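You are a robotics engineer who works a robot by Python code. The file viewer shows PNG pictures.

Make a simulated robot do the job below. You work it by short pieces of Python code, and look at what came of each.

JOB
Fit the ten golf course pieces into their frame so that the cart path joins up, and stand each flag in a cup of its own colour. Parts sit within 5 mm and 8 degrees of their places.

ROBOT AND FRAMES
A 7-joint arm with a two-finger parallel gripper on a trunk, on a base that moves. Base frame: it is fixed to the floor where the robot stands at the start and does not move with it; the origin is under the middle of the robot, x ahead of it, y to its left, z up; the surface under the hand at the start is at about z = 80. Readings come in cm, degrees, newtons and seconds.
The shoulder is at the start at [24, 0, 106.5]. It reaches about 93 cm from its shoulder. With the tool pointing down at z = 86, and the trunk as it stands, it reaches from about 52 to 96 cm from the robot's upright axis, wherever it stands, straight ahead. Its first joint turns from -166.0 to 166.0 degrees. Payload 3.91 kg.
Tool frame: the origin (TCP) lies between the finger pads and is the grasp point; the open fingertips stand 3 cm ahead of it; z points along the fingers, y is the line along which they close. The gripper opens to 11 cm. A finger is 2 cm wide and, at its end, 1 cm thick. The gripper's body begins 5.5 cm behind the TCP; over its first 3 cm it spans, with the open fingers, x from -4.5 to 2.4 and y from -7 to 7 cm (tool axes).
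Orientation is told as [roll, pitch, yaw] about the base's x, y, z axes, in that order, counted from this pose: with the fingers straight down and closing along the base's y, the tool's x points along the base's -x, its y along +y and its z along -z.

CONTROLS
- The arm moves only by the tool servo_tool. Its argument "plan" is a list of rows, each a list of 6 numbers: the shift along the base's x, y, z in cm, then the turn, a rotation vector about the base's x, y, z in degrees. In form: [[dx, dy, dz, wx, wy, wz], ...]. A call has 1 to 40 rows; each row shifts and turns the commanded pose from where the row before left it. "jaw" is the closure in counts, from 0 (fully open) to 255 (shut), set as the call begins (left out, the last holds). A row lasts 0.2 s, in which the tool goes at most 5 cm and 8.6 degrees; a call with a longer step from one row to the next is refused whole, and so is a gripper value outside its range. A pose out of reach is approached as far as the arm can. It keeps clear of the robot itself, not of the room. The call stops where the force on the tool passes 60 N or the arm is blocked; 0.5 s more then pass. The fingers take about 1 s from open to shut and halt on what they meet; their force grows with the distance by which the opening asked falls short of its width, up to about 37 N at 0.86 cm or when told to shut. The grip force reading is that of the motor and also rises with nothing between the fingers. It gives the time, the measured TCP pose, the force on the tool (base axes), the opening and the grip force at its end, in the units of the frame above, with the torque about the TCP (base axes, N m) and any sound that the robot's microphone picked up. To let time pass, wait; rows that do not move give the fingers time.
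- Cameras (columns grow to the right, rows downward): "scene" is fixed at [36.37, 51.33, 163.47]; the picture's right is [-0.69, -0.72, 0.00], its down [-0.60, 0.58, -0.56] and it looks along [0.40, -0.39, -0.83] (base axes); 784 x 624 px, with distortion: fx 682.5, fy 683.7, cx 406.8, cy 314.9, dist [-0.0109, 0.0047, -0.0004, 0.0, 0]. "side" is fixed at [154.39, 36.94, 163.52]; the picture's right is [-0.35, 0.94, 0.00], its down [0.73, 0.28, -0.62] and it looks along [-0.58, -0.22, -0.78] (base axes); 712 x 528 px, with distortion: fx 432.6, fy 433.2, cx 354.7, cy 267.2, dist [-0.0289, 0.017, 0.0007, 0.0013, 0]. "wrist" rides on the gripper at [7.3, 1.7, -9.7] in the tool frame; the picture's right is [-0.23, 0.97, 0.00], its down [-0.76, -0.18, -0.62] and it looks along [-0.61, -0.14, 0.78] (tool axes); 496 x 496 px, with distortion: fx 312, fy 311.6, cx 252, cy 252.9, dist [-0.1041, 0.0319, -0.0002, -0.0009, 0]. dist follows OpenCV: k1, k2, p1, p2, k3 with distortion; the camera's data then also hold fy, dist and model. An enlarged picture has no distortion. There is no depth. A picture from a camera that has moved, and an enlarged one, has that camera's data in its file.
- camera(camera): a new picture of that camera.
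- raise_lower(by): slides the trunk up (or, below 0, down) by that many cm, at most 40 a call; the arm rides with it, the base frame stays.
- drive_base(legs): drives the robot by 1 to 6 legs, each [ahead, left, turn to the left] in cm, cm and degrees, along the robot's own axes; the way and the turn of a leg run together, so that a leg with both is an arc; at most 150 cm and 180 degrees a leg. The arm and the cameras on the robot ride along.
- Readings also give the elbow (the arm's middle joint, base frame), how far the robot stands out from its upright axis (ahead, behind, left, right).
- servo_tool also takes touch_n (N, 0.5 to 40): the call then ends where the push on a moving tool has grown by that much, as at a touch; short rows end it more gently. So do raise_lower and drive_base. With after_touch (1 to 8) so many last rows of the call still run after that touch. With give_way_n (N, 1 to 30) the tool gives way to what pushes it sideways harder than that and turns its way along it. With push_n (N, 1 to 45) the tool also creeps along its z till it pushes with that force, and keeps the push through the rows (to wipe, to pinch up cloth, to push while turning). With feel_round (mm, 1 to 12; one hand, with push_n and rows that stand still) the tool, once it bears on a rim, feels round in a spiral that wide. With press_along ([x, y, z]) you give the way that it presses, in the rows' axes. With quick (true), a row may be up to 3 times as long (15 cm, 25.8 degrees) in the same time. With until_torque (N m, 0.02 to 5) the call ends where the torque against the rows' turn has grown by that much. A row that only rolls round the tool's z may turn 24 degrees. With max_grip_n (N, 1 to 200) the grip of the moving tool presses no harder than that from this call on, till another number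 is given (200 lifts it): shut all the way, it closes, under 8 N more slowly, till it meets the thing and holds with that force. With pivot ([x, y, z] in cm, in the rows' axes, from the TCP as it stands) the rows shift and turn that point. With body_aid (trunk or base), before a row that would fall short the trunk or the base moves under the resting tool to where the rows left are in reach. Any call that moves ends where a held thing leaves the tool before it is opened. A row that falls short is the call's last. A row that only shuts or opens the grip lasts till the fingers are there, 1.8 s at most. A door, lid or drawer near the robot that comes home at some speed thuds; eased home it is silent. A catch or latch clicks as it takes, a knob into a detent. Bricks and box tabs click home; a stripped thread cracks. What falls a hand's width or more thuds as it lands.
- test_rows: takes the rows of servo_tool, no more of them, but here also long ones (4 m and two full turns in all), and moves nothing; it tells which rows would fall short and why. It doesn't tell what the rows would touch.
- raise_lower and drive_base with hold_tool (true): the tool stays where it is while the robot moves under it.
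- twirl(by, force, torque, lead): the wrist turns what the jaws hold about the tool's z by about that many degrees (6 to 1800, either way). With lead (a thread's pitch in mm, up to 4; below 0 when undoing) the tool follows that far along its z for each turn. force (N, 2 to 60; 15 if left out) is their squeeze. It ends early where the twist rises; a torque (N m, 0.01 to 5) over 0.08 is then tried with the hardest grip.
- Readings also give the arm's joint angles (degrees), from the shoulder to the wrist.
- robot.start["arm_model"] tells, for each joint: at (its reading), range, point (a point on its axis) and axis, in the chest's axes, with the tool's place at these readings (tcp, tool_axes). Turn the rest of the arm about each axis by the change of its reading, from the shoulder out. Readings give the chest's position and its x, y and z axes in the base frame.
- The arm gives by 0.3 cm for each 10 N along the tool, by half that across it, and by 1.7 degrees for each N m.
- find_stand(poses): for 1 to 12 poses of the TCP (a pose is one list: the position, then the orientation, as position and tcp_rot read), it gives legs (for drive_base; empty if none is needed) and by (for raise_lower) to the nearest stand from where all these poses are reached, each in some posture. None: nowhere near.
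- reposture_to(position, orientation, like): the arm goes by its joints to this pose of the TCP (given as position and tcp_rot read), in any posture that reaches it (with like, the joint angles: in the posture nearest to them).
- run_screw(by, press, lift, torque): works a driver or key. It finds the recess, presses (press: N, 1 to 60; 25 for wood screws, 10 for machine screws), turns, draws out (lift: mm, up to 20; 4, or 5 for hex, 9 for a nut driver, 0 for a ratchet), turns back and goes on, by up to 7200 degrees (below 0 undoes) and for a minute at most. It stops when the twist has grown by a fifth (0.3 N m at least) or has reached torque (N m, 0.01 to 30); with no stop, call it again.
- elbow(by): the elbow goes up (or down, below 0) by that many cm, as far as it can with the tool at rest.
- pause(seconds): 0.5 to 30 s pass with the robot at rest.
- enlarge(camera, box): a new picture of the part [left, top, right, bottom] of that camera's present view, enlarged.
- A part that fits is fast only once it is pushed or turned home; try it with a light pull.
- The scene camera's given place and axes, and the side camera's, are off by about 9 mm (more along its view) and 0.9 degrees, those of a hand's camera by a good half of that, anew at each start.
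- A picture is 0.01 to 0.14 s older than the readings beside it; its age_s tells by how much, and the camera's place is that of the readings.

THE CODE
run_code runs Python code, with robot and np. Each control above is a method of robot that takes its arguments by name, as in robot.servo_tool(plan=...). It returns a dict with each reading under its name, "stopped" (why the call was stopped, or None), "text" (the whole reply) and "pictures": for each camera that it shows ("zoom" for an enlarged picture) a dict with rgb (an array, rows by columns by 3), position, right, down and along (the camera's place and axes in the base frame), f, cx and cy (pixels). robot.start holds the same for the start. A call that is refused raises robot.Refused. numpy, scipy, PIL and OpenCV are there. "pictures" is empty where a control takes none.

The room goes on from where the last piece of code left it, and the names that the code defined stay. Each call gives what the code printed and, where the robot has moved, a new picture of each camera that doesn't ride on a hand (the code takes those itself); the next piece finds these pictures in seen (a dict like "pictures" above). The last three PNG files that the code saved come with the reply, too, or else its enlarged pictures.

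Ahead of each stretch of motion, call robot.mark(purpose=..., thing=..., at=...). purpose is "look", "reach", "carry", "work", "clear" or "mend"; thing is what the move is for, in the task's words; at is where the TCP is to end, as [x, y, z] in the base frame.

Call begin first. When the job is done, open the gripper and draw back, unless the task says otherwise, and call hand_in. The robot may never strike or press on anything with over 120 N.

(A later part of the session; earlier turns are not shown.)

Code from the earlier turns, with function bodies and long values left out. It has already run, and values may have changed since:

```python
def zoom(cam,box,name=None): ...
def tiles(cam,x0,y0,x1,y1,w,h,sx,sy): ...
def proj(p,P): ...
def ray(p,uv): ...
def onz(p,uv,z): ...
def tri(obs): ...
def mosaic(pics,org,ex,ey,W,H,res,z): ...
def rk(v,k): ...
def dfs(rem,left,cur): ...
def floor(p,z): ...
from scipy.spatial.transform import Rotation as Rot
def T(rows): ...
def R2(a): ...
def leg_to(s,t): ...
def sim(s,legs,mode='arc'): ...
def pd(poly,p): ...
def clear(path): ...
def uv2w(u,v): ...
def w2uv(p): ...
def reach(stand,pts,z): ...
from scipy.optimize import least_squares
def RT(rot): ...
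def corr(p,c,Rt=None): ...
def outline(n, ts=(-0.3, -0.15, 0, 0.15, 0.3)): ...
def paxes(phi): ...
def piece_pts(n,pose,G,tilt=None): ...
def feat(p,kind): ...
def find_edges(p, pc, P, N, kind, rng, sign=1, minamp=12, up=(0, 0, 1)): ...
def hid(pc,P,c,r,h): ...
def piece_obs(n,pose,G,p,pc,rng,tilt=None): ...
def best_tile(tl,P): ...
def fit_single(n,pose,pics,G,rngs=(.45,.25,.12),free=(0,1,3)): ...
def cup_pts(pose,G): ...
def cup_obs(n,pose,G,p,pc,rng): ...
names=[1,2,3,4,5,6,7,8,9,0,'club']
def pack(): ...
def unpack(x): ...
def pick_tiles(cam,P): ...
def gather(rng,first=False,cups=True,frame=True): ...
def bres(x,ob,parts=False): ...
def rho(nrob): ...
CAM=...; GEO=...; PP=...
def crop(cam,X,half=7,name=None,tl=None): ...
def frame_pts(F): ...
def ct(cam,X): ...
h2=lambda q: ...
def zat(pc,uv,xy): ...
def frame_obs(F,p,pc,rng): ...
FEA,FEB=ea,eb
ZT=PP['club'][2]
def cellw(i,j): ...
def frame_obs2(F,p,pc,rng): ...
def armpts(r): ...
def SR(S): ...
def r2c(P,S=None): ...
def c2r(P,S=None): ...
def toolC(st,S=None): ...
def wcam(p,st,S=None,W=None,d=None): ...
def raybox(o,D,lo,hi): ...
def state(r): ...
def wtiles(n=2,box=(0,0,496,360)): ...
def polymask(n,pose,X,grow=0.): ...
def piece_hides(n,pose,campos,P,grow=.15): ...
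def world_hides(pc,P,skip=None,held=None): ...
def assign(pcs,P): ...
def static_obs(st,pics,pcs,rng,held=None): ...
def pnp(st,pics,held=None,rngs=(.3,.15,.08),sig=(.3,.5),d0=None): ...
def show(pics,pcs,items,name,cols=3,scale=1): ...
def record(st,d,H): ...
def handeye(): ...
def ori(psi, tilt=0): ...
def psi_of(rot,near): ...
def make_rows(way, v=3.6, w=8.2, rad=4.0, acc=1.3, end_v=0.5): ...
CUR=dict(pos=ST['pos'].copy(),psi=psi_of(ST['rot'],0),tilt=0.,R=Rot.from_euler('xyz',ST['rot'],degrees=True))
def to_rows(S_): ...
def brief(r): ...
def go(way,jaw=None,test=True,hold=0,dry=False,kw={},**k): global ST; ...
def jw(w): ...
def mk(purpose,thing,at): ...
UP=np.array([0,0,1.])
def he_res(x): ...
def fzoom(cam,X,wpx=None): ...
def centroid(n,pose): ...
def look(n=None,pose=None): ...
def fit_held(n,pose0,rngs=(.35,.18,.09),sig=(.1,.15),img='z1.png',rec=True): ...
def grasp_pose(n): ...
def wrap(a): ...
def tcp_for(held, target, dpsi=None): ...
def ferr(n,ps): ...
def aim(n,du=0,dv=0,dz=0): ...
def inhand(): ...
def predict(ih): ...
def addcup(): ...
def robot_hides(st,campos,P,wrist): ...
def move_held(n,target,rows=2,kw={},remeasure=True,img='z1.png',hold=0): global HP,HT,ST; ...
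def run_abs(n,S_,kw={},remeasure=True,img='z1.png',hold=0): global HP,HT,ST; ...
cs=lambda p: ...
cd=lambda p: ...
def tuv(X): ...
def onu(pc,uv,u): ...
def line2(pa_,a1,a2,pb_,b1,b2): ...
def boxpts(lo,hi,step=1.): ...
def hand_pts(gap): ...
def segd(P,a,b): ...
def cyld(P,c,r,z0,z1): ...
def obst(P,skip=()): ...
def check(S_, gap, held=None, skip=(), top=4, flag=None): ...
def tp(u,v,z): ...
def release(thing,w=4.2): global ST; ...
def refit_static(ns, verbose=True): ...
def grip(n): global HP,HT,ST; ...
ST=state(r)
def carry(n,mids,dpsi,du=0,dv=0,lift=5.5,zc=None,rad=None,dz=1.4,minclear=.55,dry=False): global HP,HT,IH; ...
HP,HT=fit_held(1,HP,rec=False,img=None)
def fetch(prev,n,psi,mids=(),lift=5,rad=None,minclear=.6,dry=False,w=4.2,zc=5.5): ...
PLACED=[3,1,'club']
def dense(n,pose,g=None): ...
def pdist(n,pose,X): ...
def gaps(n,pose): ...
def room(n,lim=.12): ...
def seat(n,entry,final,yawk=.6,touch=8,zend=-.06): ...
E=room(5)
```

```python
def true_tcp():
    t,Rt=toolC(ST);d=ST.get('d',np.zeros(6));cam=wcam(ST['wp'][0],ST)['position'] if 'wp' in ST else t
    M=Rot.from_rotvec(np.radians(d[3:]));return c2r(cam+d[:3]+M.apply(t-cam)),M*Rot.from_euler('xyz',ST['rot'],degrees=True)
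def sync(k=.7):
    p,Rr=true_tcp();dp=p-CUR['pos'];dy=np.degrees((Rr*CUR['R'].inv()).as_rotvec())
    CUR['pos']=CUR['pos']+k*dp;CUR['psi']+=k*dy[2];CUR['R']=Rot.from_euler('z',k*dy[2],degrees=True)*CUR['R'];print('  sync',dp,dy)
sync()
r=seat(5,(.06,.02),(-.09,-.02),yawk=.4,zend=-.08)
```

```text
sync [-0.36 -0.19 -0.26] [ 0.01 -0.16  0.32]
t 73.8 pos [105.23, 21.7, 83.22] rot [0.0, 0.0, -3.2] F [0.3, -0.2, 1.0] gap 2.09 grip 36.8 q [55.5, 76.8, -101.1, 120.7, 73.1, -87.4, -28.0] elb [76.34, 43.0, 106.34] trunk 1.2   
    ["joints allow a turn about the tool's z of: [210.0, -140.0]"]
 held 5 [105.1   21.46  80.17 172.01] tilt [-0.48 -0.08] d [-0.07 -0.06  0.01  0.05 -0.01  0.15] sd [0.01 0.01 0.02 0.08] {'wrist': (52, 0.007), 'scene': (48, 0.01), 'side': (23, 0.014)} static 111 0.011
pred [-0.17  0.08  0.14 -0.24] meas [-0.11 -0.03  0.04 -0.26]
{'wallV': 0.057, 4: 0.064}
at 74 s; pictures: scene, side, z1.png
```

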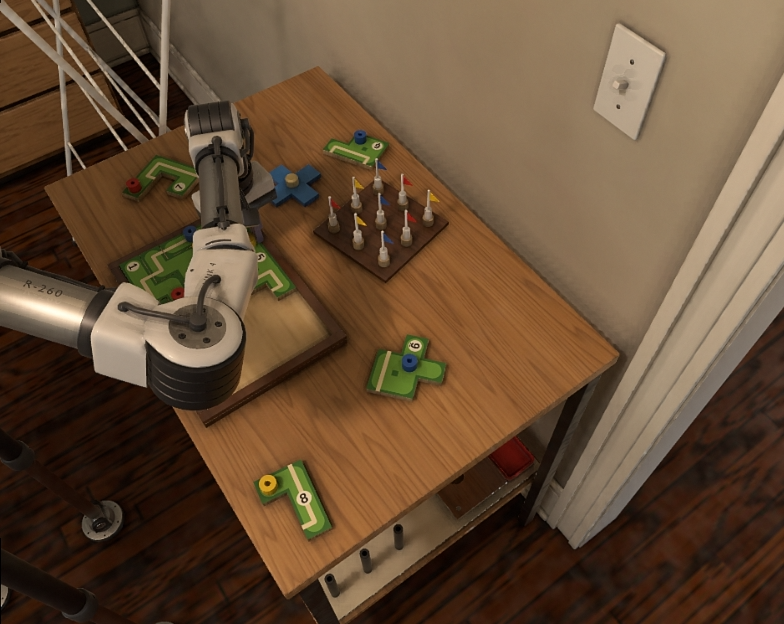

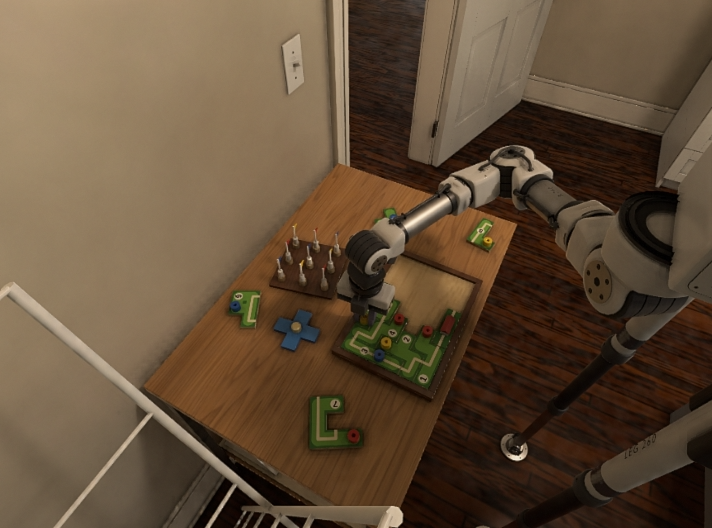

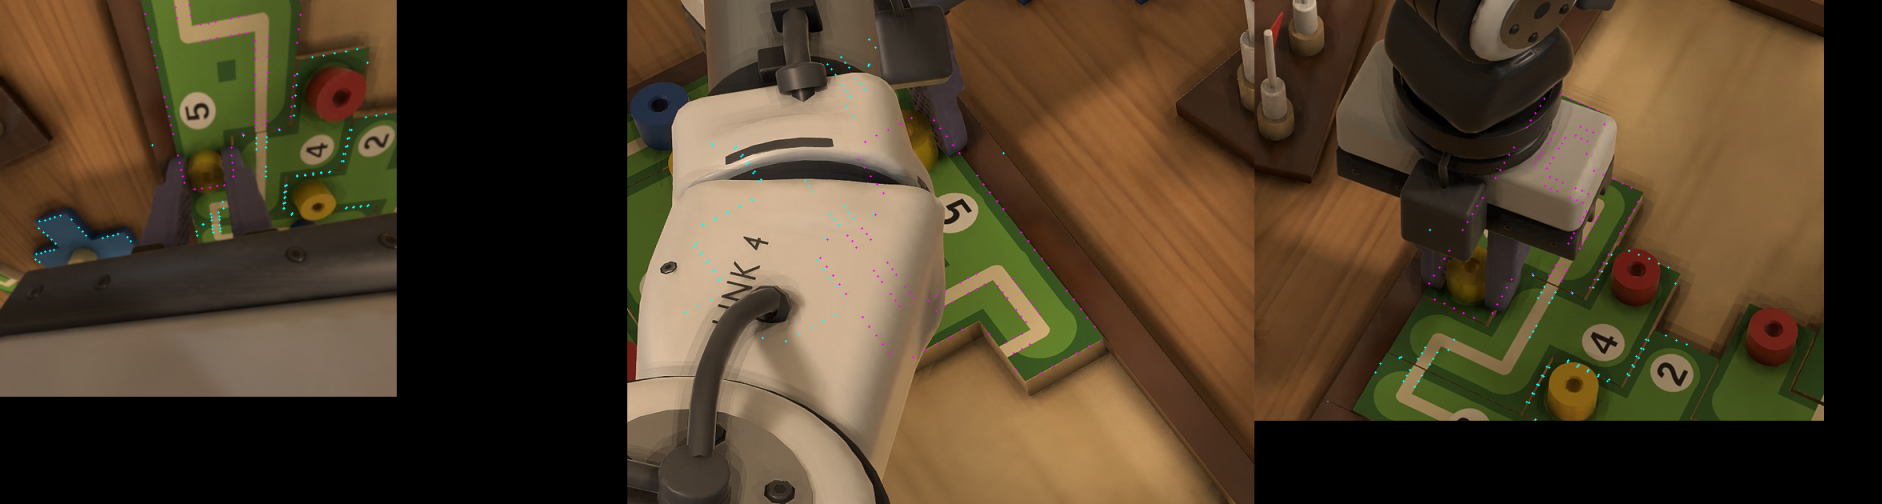

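```python
PP[5]=HP.copy();PLACED.append(5);sync()
fetch(5,7,95);sync(.5)
refit_static([5,4]);E=room(7)
carry(7,[],-120,-.03,.06,lift=5.5,zc=88,dz=1.35)
print(gaps(7,HP))
```

```text
sync [0.02 0.05 0.18] [ 0.05 -0.01  0.04]
  clear [(('fing', ('cup', 5)), (0.95, 0)), (('fing', ('cup', 4)), (2.87, 0)), (('fing', ('cup', 2)), (3.15, 0)), (('fing', ('cup', 3)), (3.35, 4))]
t 74.6 pos [105.23, 21.7, 83.19] rot [0.0, 0.0, -3.2] F [0.0, -0.1, 2.6] gap 4.19 grip 0.1 q [55.5, 76.8, -101.1, 120.6, 73.1, -87.4, -27.9] elb [76.05, 43.23, 106.24] trunk 1.2   
    ['mean force: [0.0, 0.12, 2.27]', "joints allow a turn about the tool's z of: [210.0, -140.0]"]
t 77.6 pos [130.19, 28.26, 82.16] rot [0.1, 0.0, -2.8] F [0.2, 0.3, 0.1] gap 4.2 grip 0.1 q [18.2, 71.5, -99.1, 117.6, 69.5, -90.8, 5.6] elb [93.96, 29.56, 103.08] trunk 1.2   
    ["joints allow a turn about the tool's z of: [180.0, -180.0]"]
   err [ 0.11  0.08 -0.02] [ 0.1  -0.   -0.07]
t 78.7 pos [130.19, 28.25, 82.15] rot [0.1, 0.0, -2.8] F [0.1, 0.2, 0.2] gap 1.95 grip 36.9 q [18.2, 71.5, -99.1, 117.6, 69.4, -90.7, 5.6] elb [93.96, 29.56, 103.08] trunk 1.2   
    ['mean force: [0.13, 0.14, 0.01]', "joints allow a turn about the tool's z of: [180.0, -180.0]"]
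 held 7 [129.77  27.91  78.94 110.24] tilt [0.   0.17] d [-0.07  0.01 -0.03  0.03  0.03  0.01] sd [0.01 0.01 0.03 0.1 ] {'wrist': (82, 0.007), 'scene': (5, 0.01), 'side': (44, 0.008)} static 0 
 moved [ 0.04  0.04  0.   -2.62] in hand (array([ 0.07, -0.03,  3.22]), np.float64(113.03844160761372))
HE [-0.18 -0.22 -0.02 -0.01 -0.01 -0.14 -0.52] [-0.19 -0.39 -0.1  -0.1   0.08  0.07] rms 0.73 sd [0.01 0.01 0.07]
  sync [ 0.04  0.09 -0.06] [ 0.13  0.03 -0.06]
  piece 5 [ 0.01 -0.02  0.14 -0.44] tilt [-0.19  0.18] [94, 1] 0.01
  piece 4 [-0.12  0.04 -0.01 -0.13] tilt [0.03 0.25] [36, 17] 0.005
 room 7 (np.float64(0.02), np.float64(0.0)) {'wallU': 0.09, 'wallV': 0.099, 5: 0.104}
  clear [(('piece', ('cup', 5)), (1.76, 7)), (('piece', ('cup', 3)), (1.86, 5)), (('piece', ('cup', 2)), (1.89, 6)), (('piece', ('cup', 4)), (1.94, 9)), (('fing', ('cup', 3)), (3.14, 8))]
t 83.0 pos [91.8, 23.61, 84.67] rot [0.2, 0.2, -120.4] F [0.3, 0.7, -0.5] gap 1.95 grip 37.4 q [75.2, 71.5, -96.0, 120.2, 71.2, -94.1, 67.8] elb [72.48, 54.05, 103.29] trunk 1.2   
    ["joints allow a turn about the tool's z of: [110.0, -240.0]"]
   err [ 0.02 -0.01 -0.05] [ 0.07 -0.27  0.33]
 held 7 [91.74 23.52 81.6  -7.34] tilt [-0.17 -0.25] d [-0.03  0.   -0.   -0.05 -0.05 -0.13] sd [0.01 0.01 0.02 0.06] {'wrist': (83, 0.009), 'scene': (100, 0.01), 'side': (32, 0.005)} static 71 0.015
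pred [-0.07  0.15  1.3   0.37] meas [-0.14  0.21  1.46  0.4 ]
HE [-0.18 -0.22 -0.02 -0.02 -0.02 -0.14 -0.52] [-0.2  -0.39 -0.1  -0.11  0.09  0.08] rms 0.72 sd [0.01 0.01 0.07]
{'wallU': 0.196, 'wallV': 0.251, 5: -0.069}
at 83 s; pictures: scene, side, z1.png
```

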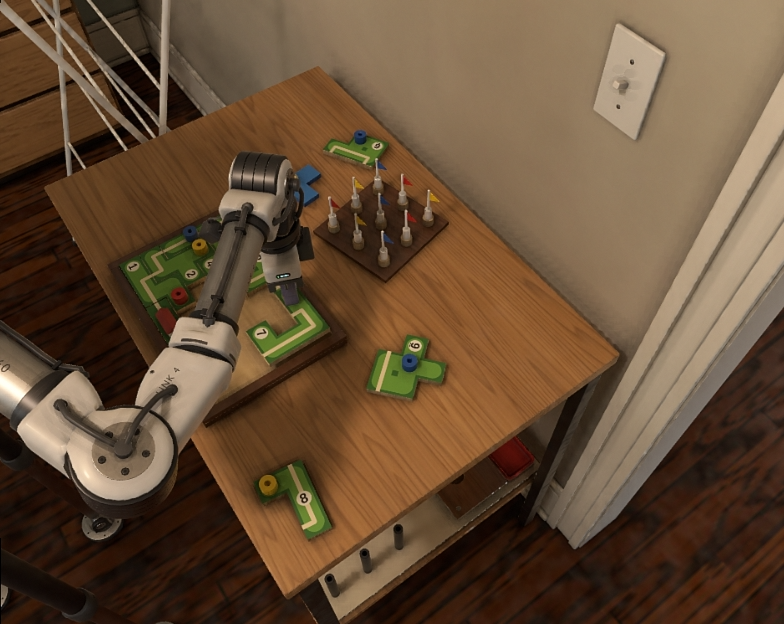

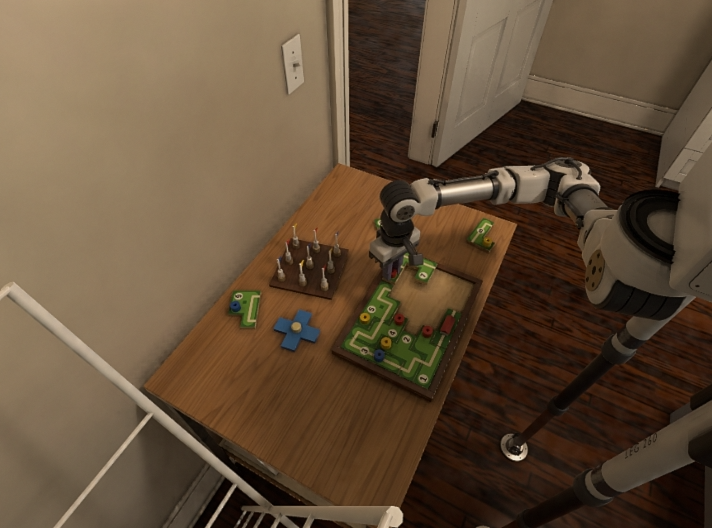

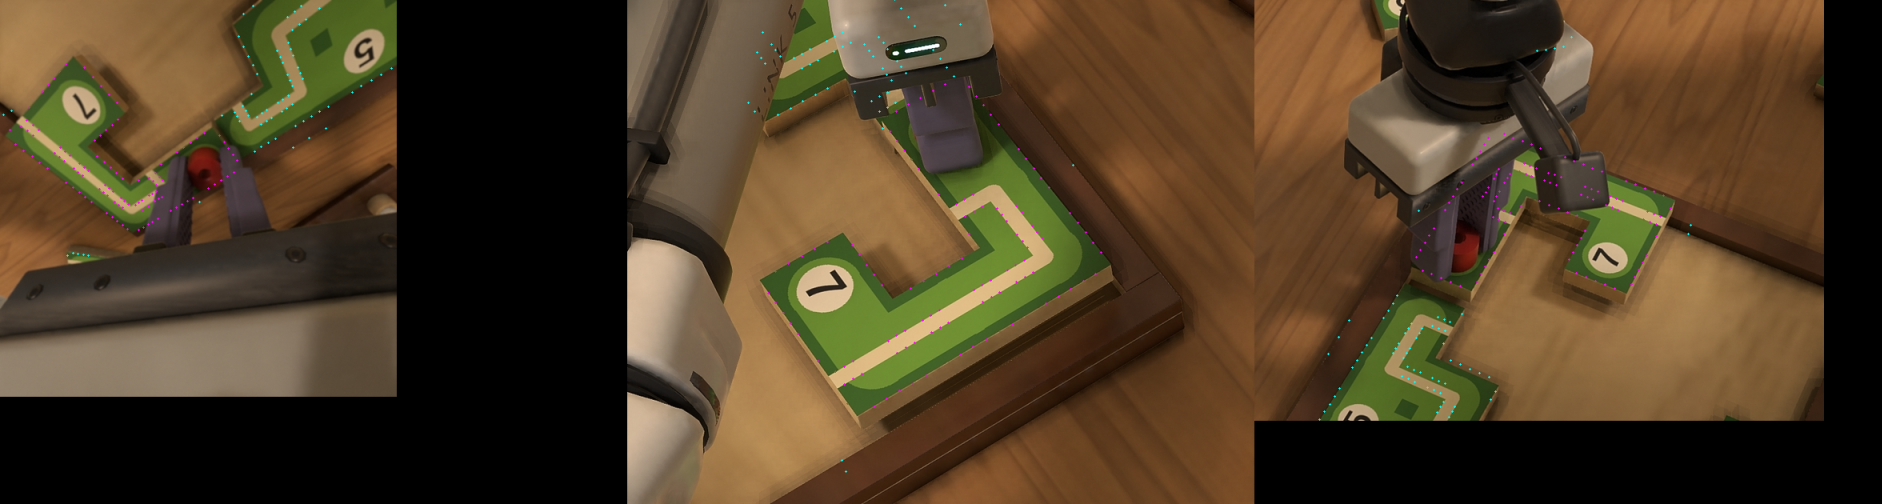

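```python
PP[5][2]=ZT;PP[5][:3]-=.11*FEA
refit_static([5,4,2,3,1]);HP,HT=fit_held(7,HP,rec=False,img=None);print(ferr(7,HP),gaps(7,HP));E=room(7)
```

```text
piece 5 [-0.12 -0.03  0.03 -0.3 ] tilt [-0.35 -0.11] [5, 100] 0.012
  piece 4 [-0.09  0.04 -0.07  0.06] tilt [ 0.37 -0.77] [6, 78] 0.012
  piece 2 [-0.07  0.01 -0.02 -0.22] tilt [ 0.16 -0.  ] [61, 68] 0.008
  piece 3 [-0.06 -0.03 -0.01  0.15] tilt [ 0.06 -0.32] [24, 66] 0.005
  piece 1 [-0.09 -0.02 -0.01 -0.03] tilt [0.21 0.01] [76, 73] 0.003
 held 7 [91.76 23.52 81.57 -7.29] tilt [ 0.03 -0.32] d [ 0.06 -0.04  0.07  0.19 -0.01 -0.01] sd [0.01 0.01 0.01 0.06] {'wrist': (82, 0.005), 'scene': (100, 0.012), 'side': (32, 0.005)} static 75 0.01
[-0.16  0.21  1.44  0.44] {'wallU': 0.205, 'wallV': 0.245, 5: 0.045}
 room 7 (np.float64(-0.06), np.float64(0.06)) {'wallU': 0.17, 'wallV': 0.159, 5: 0.156}
at 83 s; pictures: 396_zoom.png, 397_zoom.png, 398_zoom.png
```

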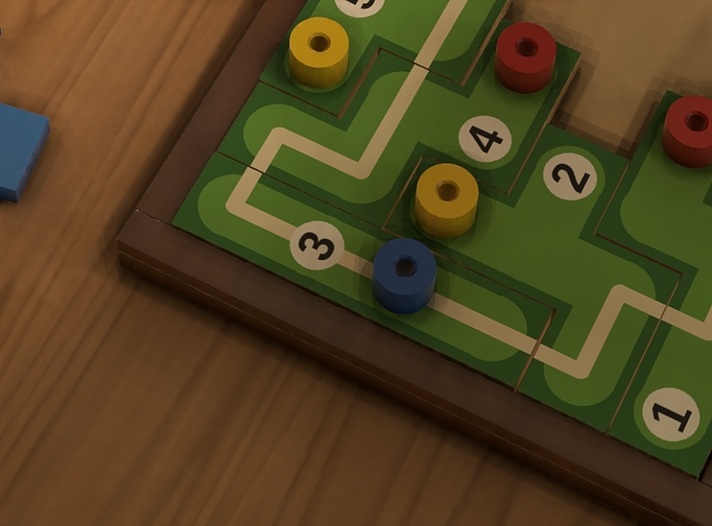

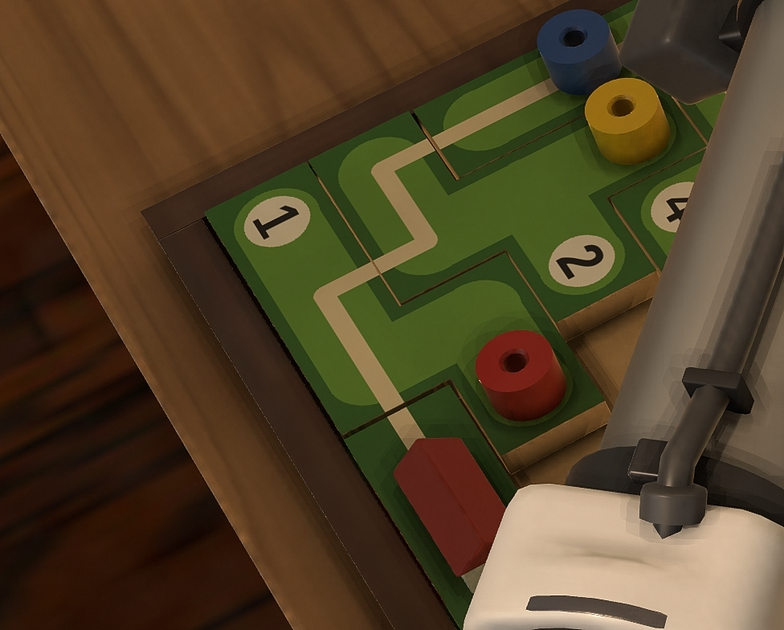

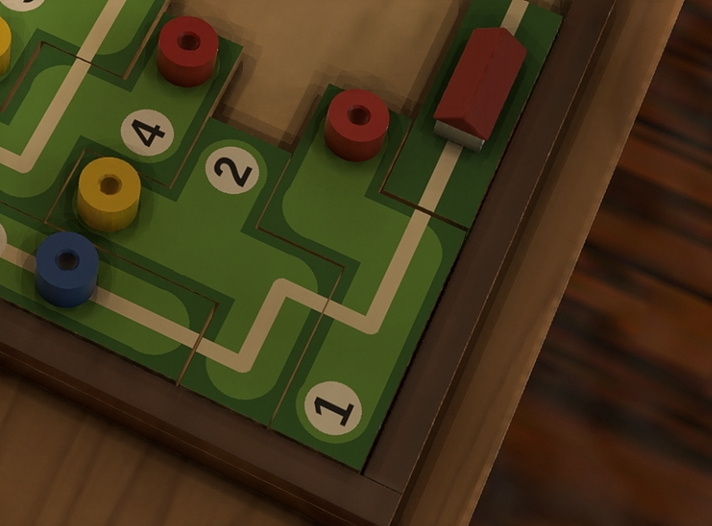

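```python
def refit_flat(ns,verbose=True):
    for n in ns:
        pose=PP[n].copy();pose[2]=ZT
        pics=[(p,corr(p,CAM[c])) for c in CAM for p in [fzoom(c,centroid(n,pose))]]
        for rng in(.13,.06):
            P,_=piece_pts(n,pose,GEO);ob=[]
            for p,pc in pics:
                q,nn,ok,sc=piece_obs(n,pose,GEO,p,pc,rng);ob.append((pc,q,nn,ok&~robot_hides(ST,pc['position'],P,False)&~world_hides(pc,P,n),sc))
            nr=sum(o[3].sum() for o in ob);x0=pose[[0,1,3]]
            def res(x):
                P,_=piece_pts(n,[x[0],x[1],ZT,x[2]],GEO);return np.concatenate([(((proj(pc,P)-q)*nn).sum(1)*sc)[ok]/.02 for pc,q,nn,ok,sc in ob]+[(x-x0)/[.1,.1,.5]])
            s=least_squares(res,x0,loss=rho(nr));pose[[0,1,3]]=s.x
        PP[n]=pose.copy()
        if verbose:print('  piece',n,ferr(n,pose),[int(o[3].sum()) for o in ob],round(float(np.median(np.abs(s.fun[:nr])))*.02,3) if nr else '')
refit_flat([5,4,2,3,1]);sync(.5)
r=seat(7,(-.04,.08),(.05,-.06),yawk=.8,zend=-.08)
```

```text
piece 5 [-0.12 -0.04  0.   -0.37] [5, 100] 0.013
  piece 4 [-0.09  0.04  0.    0.07] [6, 78] 0.011
  piece 2 [-0.07  0.01  0.   -0.24] [61, 67] 0.009
  piece 3 [-0.06 -0.02  0.    0.2 ] [24, 65] 0.005
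  piece 1 [-0.09 -0.02  0.   -0.05] [76, 73] 0.005
  sync [ 0.08 -0.02  0.  ] [ 0.26 -0.29  0.32]
t 84.5 pos [91.54, 23.37, 83.35] rot [0.0, 0.0, -120.9] F [-0.1, 0.1, 2.2] gap 1.95 grip 37.6 q [75.0, 70.5, -97.3, 118.9, 69.5, -93.2, 67.5] elb [72.62, 54.42, 103.08] trunk 1.2   
    ["joints allow a turn about the tool's z of: [110.0, -240.0]"]
 held 7 [91.58 23.23 80.15 -7.88] tilt [-0.  -0.1] d [ 0.09  0.04 -0.06  0.1  -0.01 -0.04] sd [0.01 0.01 0.01 0.06] {'wrist': (82, 0.007), 'scene': (99, 0.011), 'side': (32, 0.004)} static 72 0.01
pred [ 0.08 -0.07  0.12 -0.06] meas [-0.02 -0.1   0.01 -0.15]
{'wallU': 0.127, 'wallV': -0.006, 5: 0.193}
at 85 s; pictures: scene, side, z1.png
```

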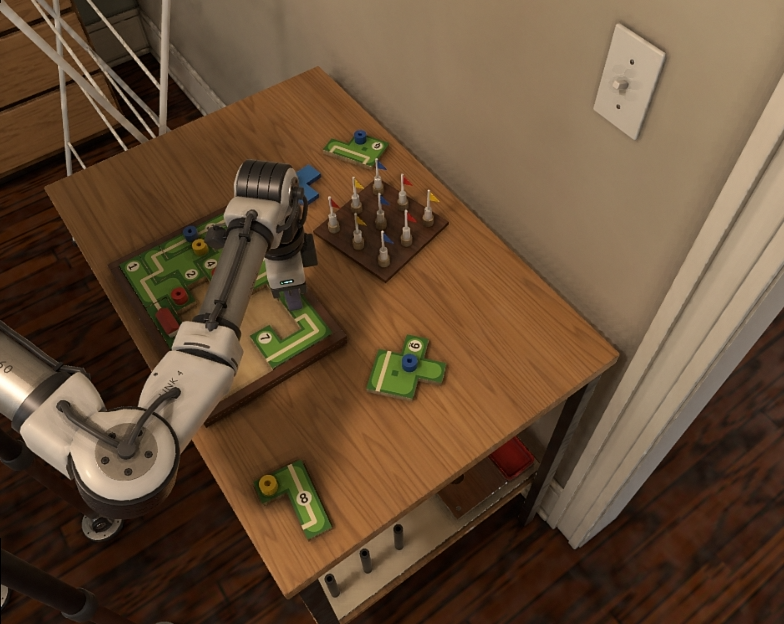

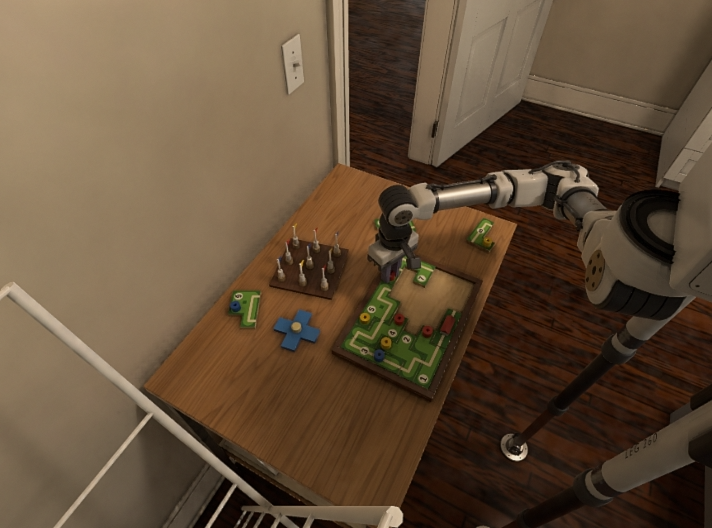

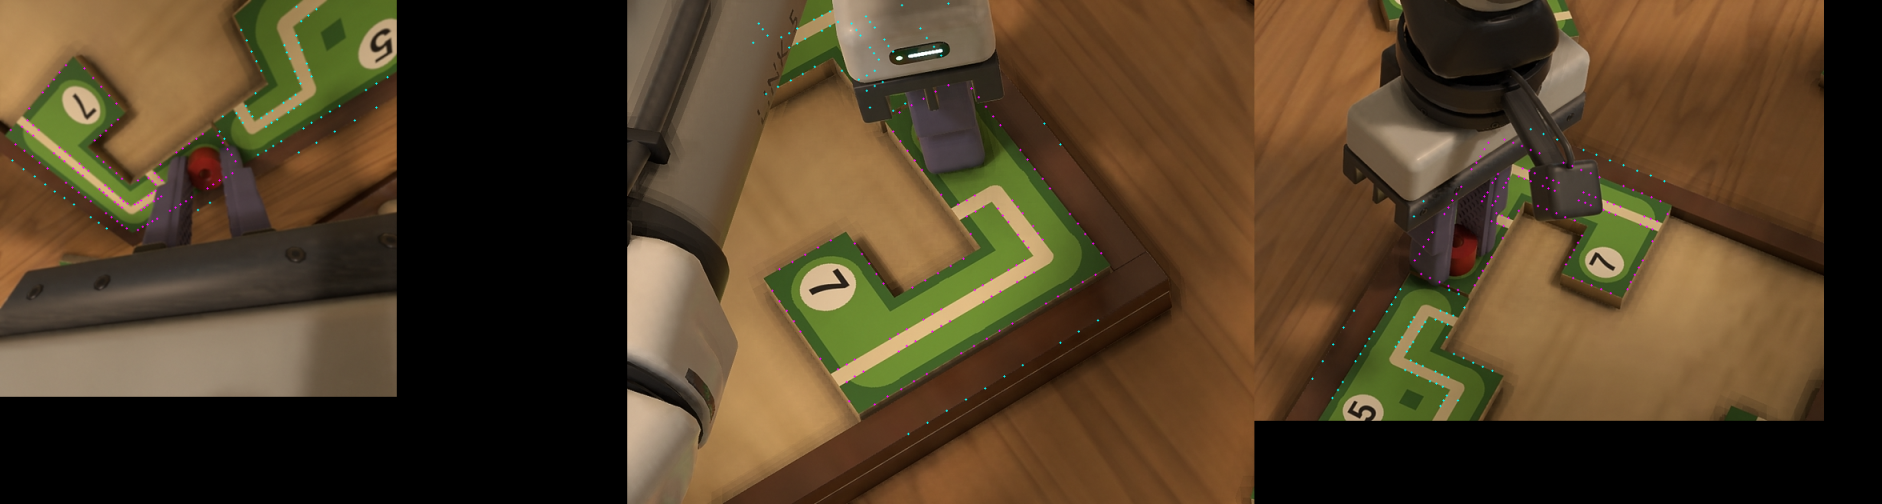

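```python
PP[7]=HP.copy();PLACED.append(7);sync()
fetch(7,6,0,mids=[(-13,-13,88.3,.6)]);sync(.5)
refit_flat([7,5]);E=room(6)
carry(6,[(-15,-11,88,.5)],152,*E,lift=6,zc=88.2,dz=1.35)
print(gaps(6,HP))
```

```text
sync [0.06 0.06 0.09] [ 0.1  -0.01 -0.01]
  clear [(('fing', ('cup', 7)), (0.9, 0)), (('body', 'wall'), (3.82, 15)), (('fing', ('cup', 5)), (3.83, 5)), (('fing', ('cup', 0)), (4.64, 10))]
t 85.5 pos [91.75, 23.27, 83.18] rot [-0.1, 0.0, -120.9] F [0.6, -0.6, 3.2] gap 4.15 grip 0.1 q [74.9, 70.4, -97.4, 118.8, 69.4, -93.1, 67.5] elb [72.86, 54.05, 103.03] trunk 1.2   
    ['mean force: [0.55, -0.33, 2.99]', "joints allow a turn about the tool's z of: [110.0, -240.0]"]
t 89.7 pos [111.95, -8.04, 82.09] rot [-0.1, -0.2, -97.6] F [-0.1, 0.8, -0.1] gap 4.16 grip 0.1 q [2.6, 77.1, -82.5, 30.8, 76.8, -82.6, 28.0] elb [102.77, 26.69, 107.86] trunk 1.2   
    ["joints allow a turn about the tool's z of: [140.0, -200.0]"]
   err [-0.09 -0.14 -0.09] [-0.18  0.13  0.13]
t 90.4 pos [112.09, -8.08, 82.0] rot [-0.1, -0.2, -97.6] F [0.9, -0.4, 0.0] gap 1.98 grip 37.2 q [2.6, 77.1, -82.5, 30.9, 76.8, -82.6, 28.1] elb [102.77, 26.69, 107.86] trunk 1.2   
    ['mean force: [0.18, 0.2, 0.01]', "joints allow a turn about the tool's z of: [140.0, -200.0]"]
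 held 6 [111.7   -8.06  78.97 195.34] tilt [-0.08  0.22] d [ 0.04 -0.07  0.02  0.   -0.01 -0.04] sd [0.01 0.01 0.01 0.1 ] {'wrist': (64, 0.006), 'scene': (69, 0.007), 'side': (40, 0.007)} static 0 
 moved [ 0.01 -0.07  0.03 -4.84] in hand (array([ 0.11, -0.05,  3.04]), np.float64(-67.05593356368206))
HE [-0.18 -0.22 -0.02 -0.02 -0.02 -0.14 -0.51] [-0.19 -0.38 -0.1  -0.11  0.09  0.07] rms 0.72 sd [0.01 0.01 0.07]
  sync [ 0.09 -0.25 -0.16] [-0.18  0.12  0.09]
  piece 7 [-0.02 -0.09  0.   -0.07] [106, 64] 0.007
  piece 5 [-0.11 -0.04  0.   -0.36] [93, 100] 0.013
 room 6 (np.float64(0.0), np.float64(-0.02)) {5: 0.05, 7: 0.031}
  clear [(('piece', ('cup', 7)), (0.72, 24)), (('piece', ('cup', 5)), (2.24, 12)), (('piece', ('cup', 4)), (2.51, 20)), (('fing', ('cup', 5)), (3.42, 14)), (('piece', ('cup', 0)), (3.44, 9))]
t 96.1 pos [92.57, 30.41, 84.52] rot [-0.1, -0.1, 59.1] F [0.9, -0.3, 0.2] gap 1.93 grip 36.7 q [81.5, 85.2, -106.3, 132.2, 75.4, -81.2, -104.7] elb [70.29, 58.36, 111.43] trunk 1.2   
    ["joints allow a turn about the tool's z of: [290.0, -70.0]"]
   err [-0.05  0.07 -0.13] [ 0.03 -0.14 -0.14]
 held 6 [92.4  30.03 81.52 -7.75] tilt [0.38 0.54] d [-0.03 -0.07  0.19  0.08  0.13 -0.02] sd [0.01 0.   0.02 0.09] {'wrist': (49, 0.007), 'scene': (55, 0.005), 'side': (41, 0.011)} static 220 0.01
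pred [ 0.07 -0.01  1.32 -0.22] meas [ 0.08 -0.03  1.38 -0.01]
HE [-0.18 -0.23 -0.03 -0.02 -0.01 -0.14 -0.5 ] [-0.19 -0.38 -0.11 -0.11  0.09  0.07] rms 0.76 sd [0.01 0.01 0.07]
{5: 0.043, 7: -0.006}
at 96 s; pictures: scene, side, z1.png
```

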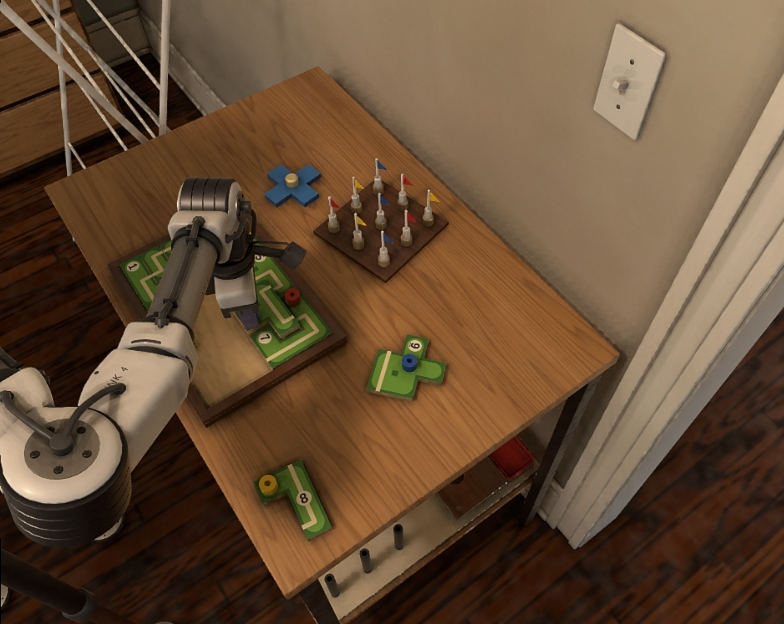

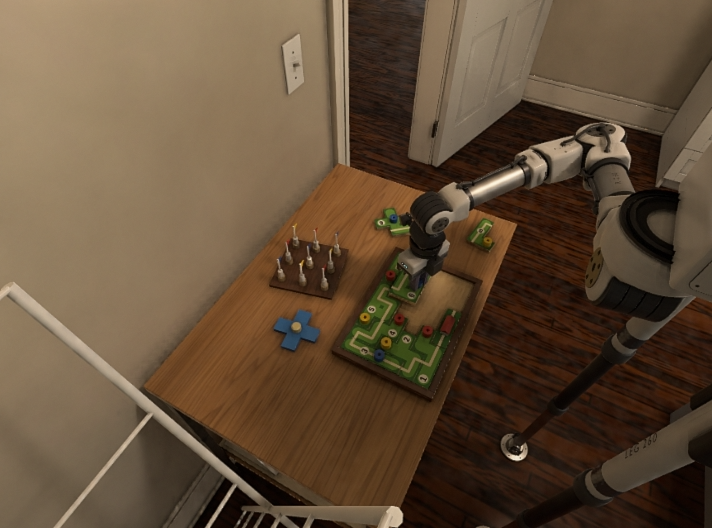

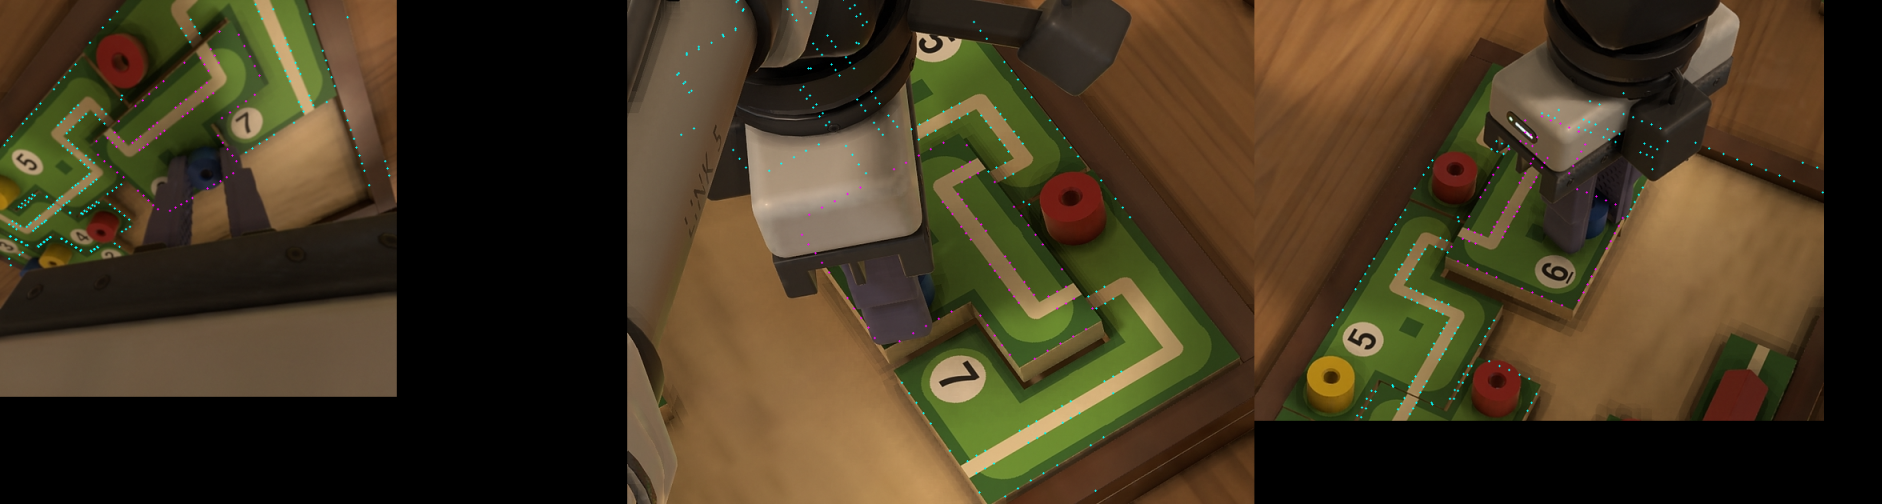

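```python
def margins(n,pose):
    # free travel in +u,-u,+v,-v
    o=[]
    for e in(FEA,-FEA,FEB,-FEB):
        for s in np.arange(0,.4,.01):
            if min(gaps(n,pose+np.r_[e*s,0]).values())<0:break
        o.append(round(float(s),2))
    return o
def grasp_pose(n): return c2r(PP[n][:3]+UP*3.4)
for y in(0,.2,.4,.6):print(y,margins(6,aim(6,-.05,-.02)+[0,0,0,y]))
sync(.5)
r=move_held(6,aim(6,-.05,-.025,1.17)+[0,0,0,.25]);print(gaps(6,HP),margins(6,HP))
```

```text
0 [0.12, 0.18, 0.04, 0.06]
0.2 [0.12, 0.17, 0.04, 0.06]
0.4 [0.11, 0.15, 0.05, 0.07]
0.6 [0.11, 0.13, 0.06, 0.07]
  sync [-0.09  0.02  0.06] [ 0.11 -0.01 -0.16]
t 96.8 pos [92.75, 30.41, 84.25] rot [-0.2, -0.1, 59.1] F [-0.5, -0.3, -0.2] gap 1.93 grip 36.8 q [81.4, 85.0, -106.6, 132.0, 75.1, -81.1, -104.6] elb [69.9, 58.06, 111.44] trunk 1.2   
    ["joints allow a turn about the tool's z of: [290.0, -70.0]"]
 held 6 [92.45 30.03 81.31 -7.77] tilt [0.19 0.1 ] d [ 0.05  0.16  0.   -0.07 -0.04 -0.02] sd [0.01 0.   0.02 0.09] {'wrist': (50, 0.005), 'scene': (54, 0.01), 'side': (40, 0.012)} static 215 0.01
pred [-0.11 -0.    1.11 -0.01] meas [ 0.03 -0.02  1.18 -0.04]
{5: 0.046, 7: 0.033} [0.04, 0.27, 0.04, 0.05]
at 97 s; pictures: scene, side, z1.png
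```

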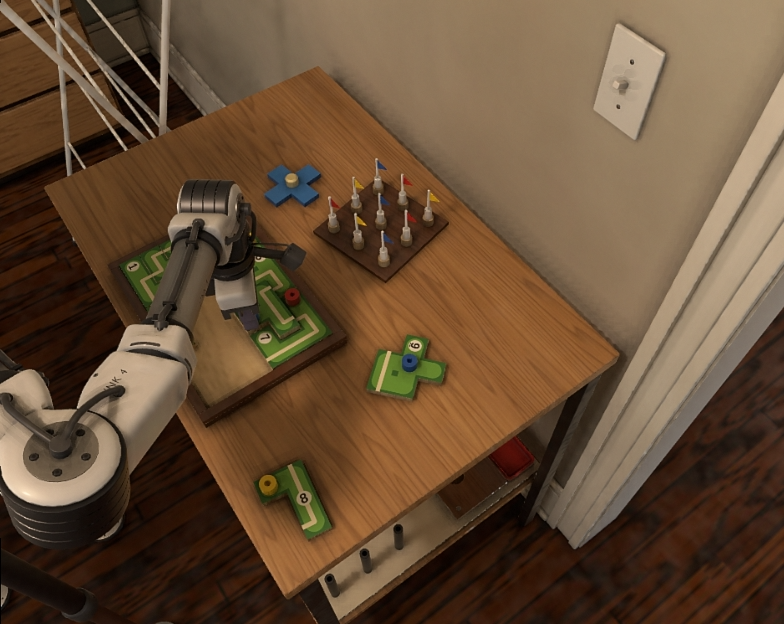

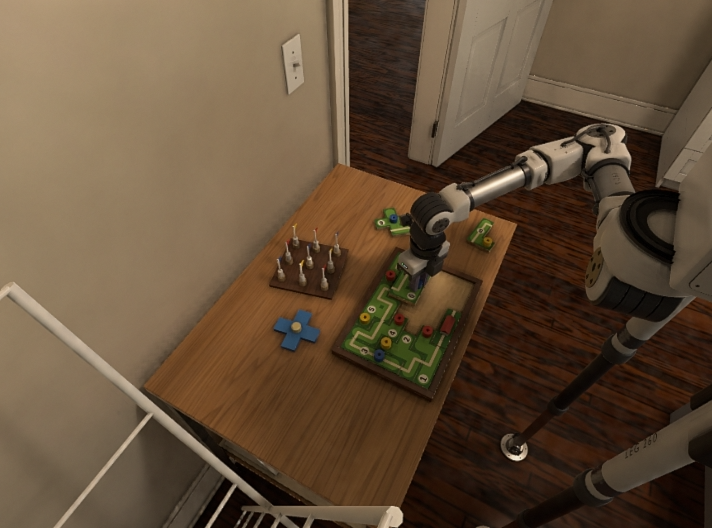

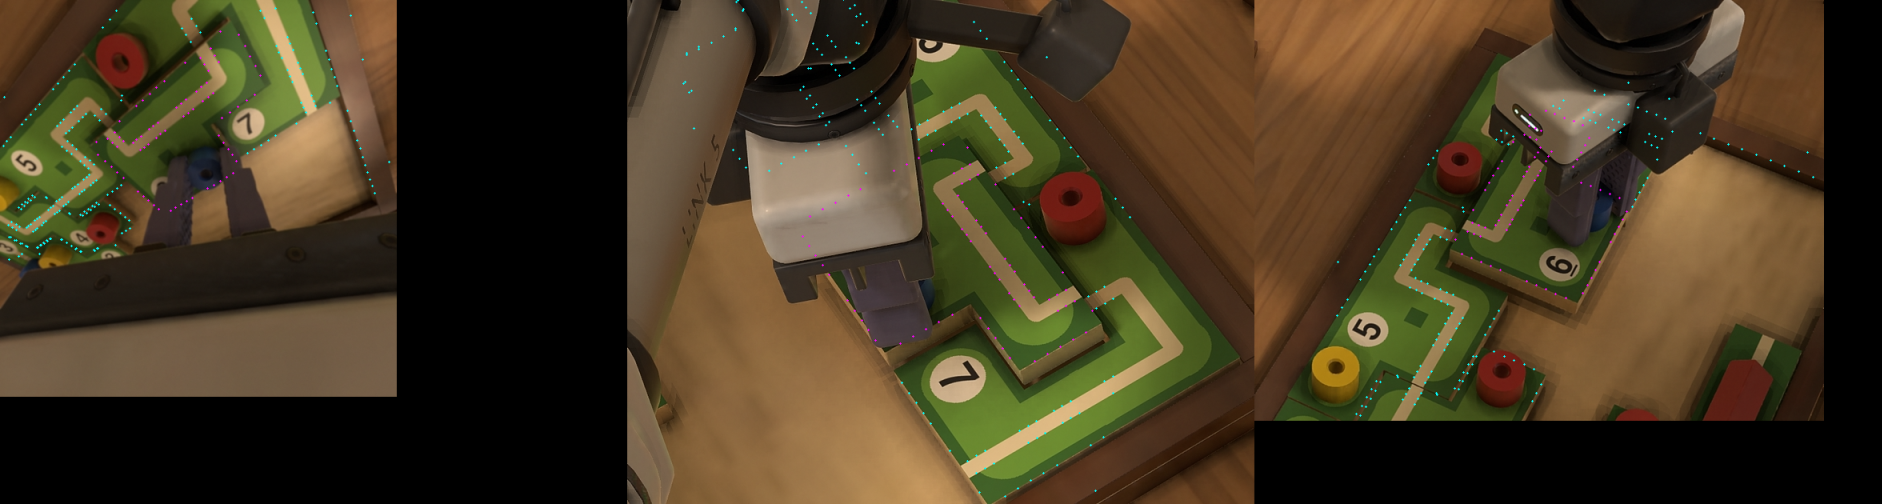

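```python
r=seat(6,(-.03,-.025),(0.0,-.05),yawk=0,zend=-.04)
```

```text
t 98.2 pos [92.77, 30.27, 83.36] rot [-0.2, 0.0, 59.1] F [0.5, 0.0, 1.3] gap 1.93 grip 37.1 q [81.1, 84.1, -108.1, 131.3, 73.5, -80.4, -104.5] elb [70.25, 57.65, 110.6] trunk 1.2   
    ["joints allow a turn about the tool's z of: [290.0, -70.0]"]
 held 6 [92.53 29.94 80.16 -7.72] tilt [0.18 0.05] d [ 0.02  0.03  0.08 -0.11  0.01 -0.05] sd [0.01 0.   0.02 0.08] {'wrist': (63, 0.01), 'scene': (54, 0.004), 'side': (39, 0.01)} static 221 0.009
pred [-0.   -0.16  0.29 -0.04] meas [-0.06 -0.09  0.03  0.01]
{5: -0.022, 7: 0.099}
at 98 s; pictures: scene, side, z1.png
```

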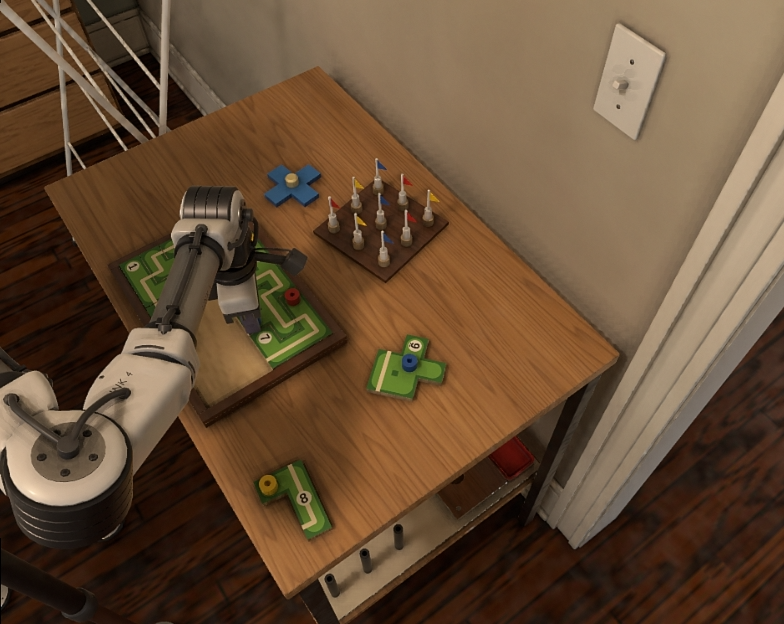

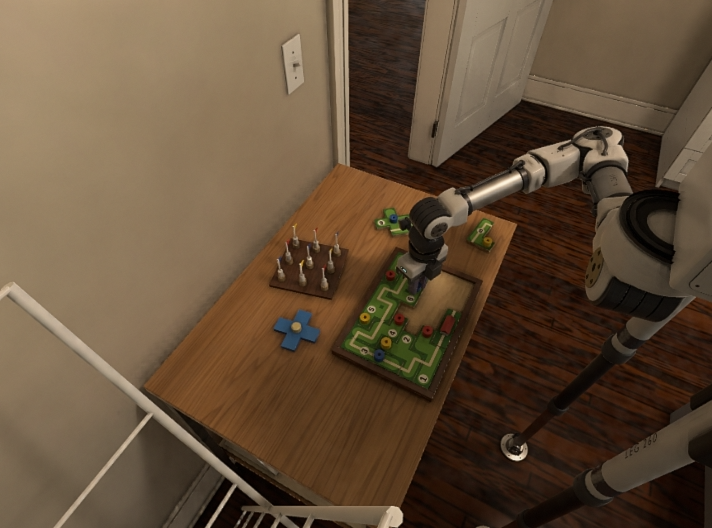

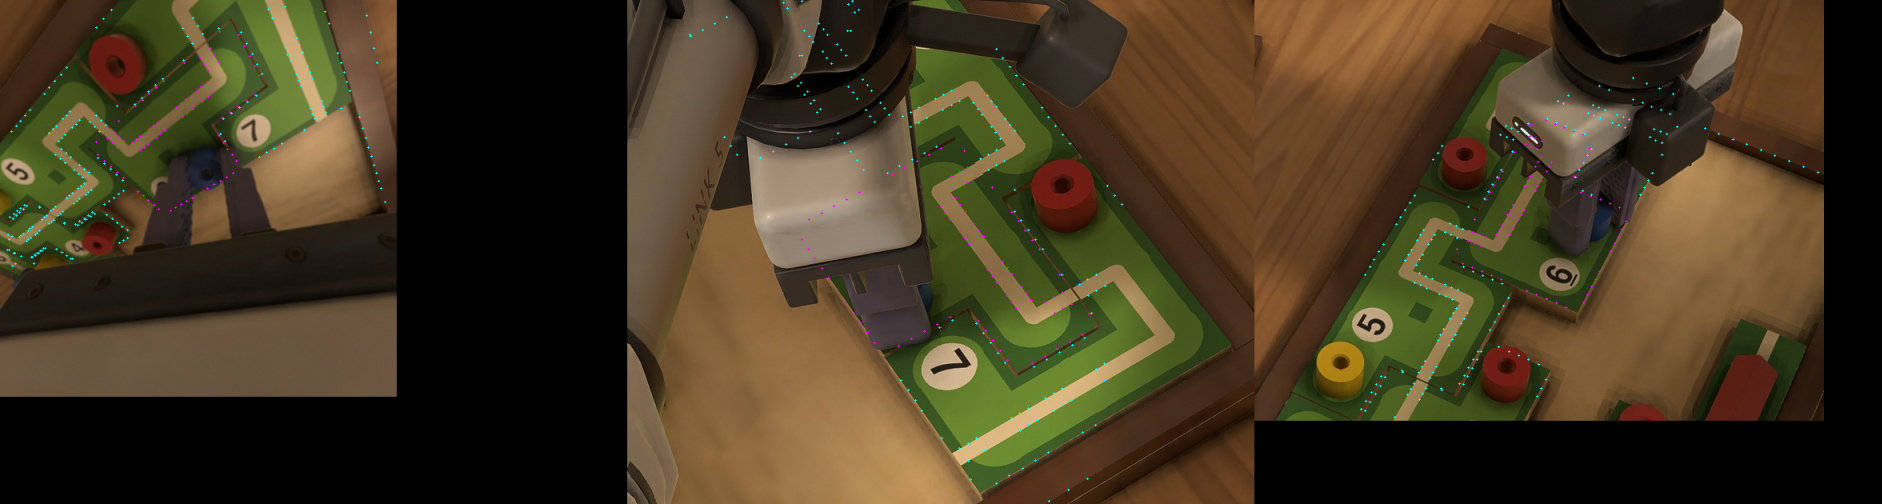

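```python
PP[6]=HP.copy();PLACED.append(6);sync()
fetch(6,8,157);sync(.5)
refit_flat([6,7,5]);E=room(8);print(margins(8,aim(8,*E)))
carry(8,[],-81,-.08,-.03,lift=5.5,zc=88,dz=1.3)
print(gaps(8,HP),margins(8,HP))
```

```text
sync [ 0.07 -0.02  0.18] [-0.21 -0.16 -0.37]
  clear [(('fing', ('cup', 6)), (0.96, 0)), (('fing', ('cup', 7)), (4.24, 0)), (('fing', ('cup', 4)), (5.32, 0)), (('body', ('cup', 6)), (7.49, 0))]
t 99.2 pos [92.75, 30.28, 83.36] rot [-0.1, 0.0, 59.6] F [0.3, -0.1, 0.4] gap 4.15 grip 0.0 q [81.1, 84.1, -108.1, 131.4, 73.5, -80.3, -105.1] elb [70.3, 58.04, 110.7] trunk 1.2   
    ['mean force: [0.06, -0.29, 0.26]', "joints allow a turn about the tool's z of: [290.0, -70.0]"]
t 102.2 pos [71.32, 43.6, 82.19] rot [-0.1, 0.0, 59.6] F [0.6, -0.5, 0.0] gap 4.15 grip 0.1 q [114.1, 89.1, -110.2, 122.0, 78.4, -73.4, -147.9] elb [73.71, 78.21, 113.43] trunk 1.2   
    ["joints allow a turn about the tool's z of: [110.0, -20.0]"]
   err [-0.07 -0.07 -0.17] [-0.05 -0.09  0.33]
t 103.0 pos [71.34, 43.59, 82.18] rot [-0.2, 0.0, 59.5] F [-0.8, -0.4, -0.4] gap 2.02 grip 37.3 q [114.1, 89.1, -110.2, 122.0, 78.3, -73.4, -147.9] elb [73.71, 78.21, 113.43] trunk 1.2   
    ['mean force: [-0.2, -0.33, -0.1]', "joints allow a turn about the tool's z of: [110.0, -20.0]"]
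 held 8 [ 71.35  43.41  78.95 163.75] tilt [-0.08 -0.03] d [ 0.04  0.09  0.02  0.06 -0.02 -0.01] sd [0.02 0.01 0.02 0.07] {'wrist': (55, 0.012), 'scene': (56, 0.009), 'side': (25, 0.007)} static 14 0.004
 moved [-0.02  0.    0.01  0.08] in hand (array([-0.08,  0.03,  3.2 ]), np.float64(104.24763465894455))
HE [-0.17 -0.21 -0.02 -0.01 -0.01 -0.16 -0.51] [-0.2  -0.38 -0.11 -0.1   0.1   0.06] rms 0.76 sd [0.01 0.01 0.07]
  sync [ 0.    0.02 -0.16] [-0.04 -0.2   0.22]
  piece 6 [-0.05 -0.08  0.    0.49] [80, 74] 0.008
  piece 7 [-0.02 -0.09  0.   -0.09] [106, 105] 0.009
  piece 5 [-0.12 -0.04  0.   -0.19] [93, 100] 0.013
 room 8 (np.float64(-0.04), np.float64(-0.04)) {'wallU': 0.15, 'wallV': 0.139, 7: 0.144, 6: 0.162}
[0.16, 0.39, 0.14, 0.15]
  clear [(('piece', ('cup', 6)), (1.85, 14)), (('fing', ('cup', 6)), (2.0, 14)), (('fing', 'house'), (7.02, 14)), (('fing', ('cup', 7)), (7.12, 14)), (('piece', 'house'), (7.77, 13))]
t 106.3 pos [89.81, 34.11, 84.57] rot [-0.1, -0.4, -21.9] F [-0.4, -0.3, 0.2] gap 2.02 grip 36.6 q [91.7, 81.5, -105.8, 135.7, 72.8, -85.1, -30.3] elb [70.31, 64.24, 108.99] trunk 1.2   
    ["joints allow a turn about the tool's z of: [210.0, -150.0]"]
   err [ 0.    0.08 -0.2 ] [-0.24 -0.33  0.2 ]
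 held 8 [89.68 33.84 81.44 82.2 ] tilt [-0.28  0.71] d [ 0.14  0.02  0.02  0.08  0.38 -0.2 ] sd [0.01 0.01 0.01 0.11] {'wrist': (55, 0.014), 'scene': (56, 0.005), 'side': (32, 0.008)} static 145 0.01
pred [-0.19  0.02  1.2   0.08] meas [-0.1  -0.    1.31 -0.06]
HE [-0.17 -0.21 -0.01 -0.01 -0.01 -0.16 -0.51] [-0.2  -0.38 -0.11 -0.1   0.11  0.07] rms 0.77 sd [0.01 0.01 0.07]
{'wallU': 0.207, 'wallV': 0.097, 7: 0.186, 6: 0.197} [0.21, 0.39, 0.1, 0.19]
at 106 s; pictures: scene, side, z1.png
```

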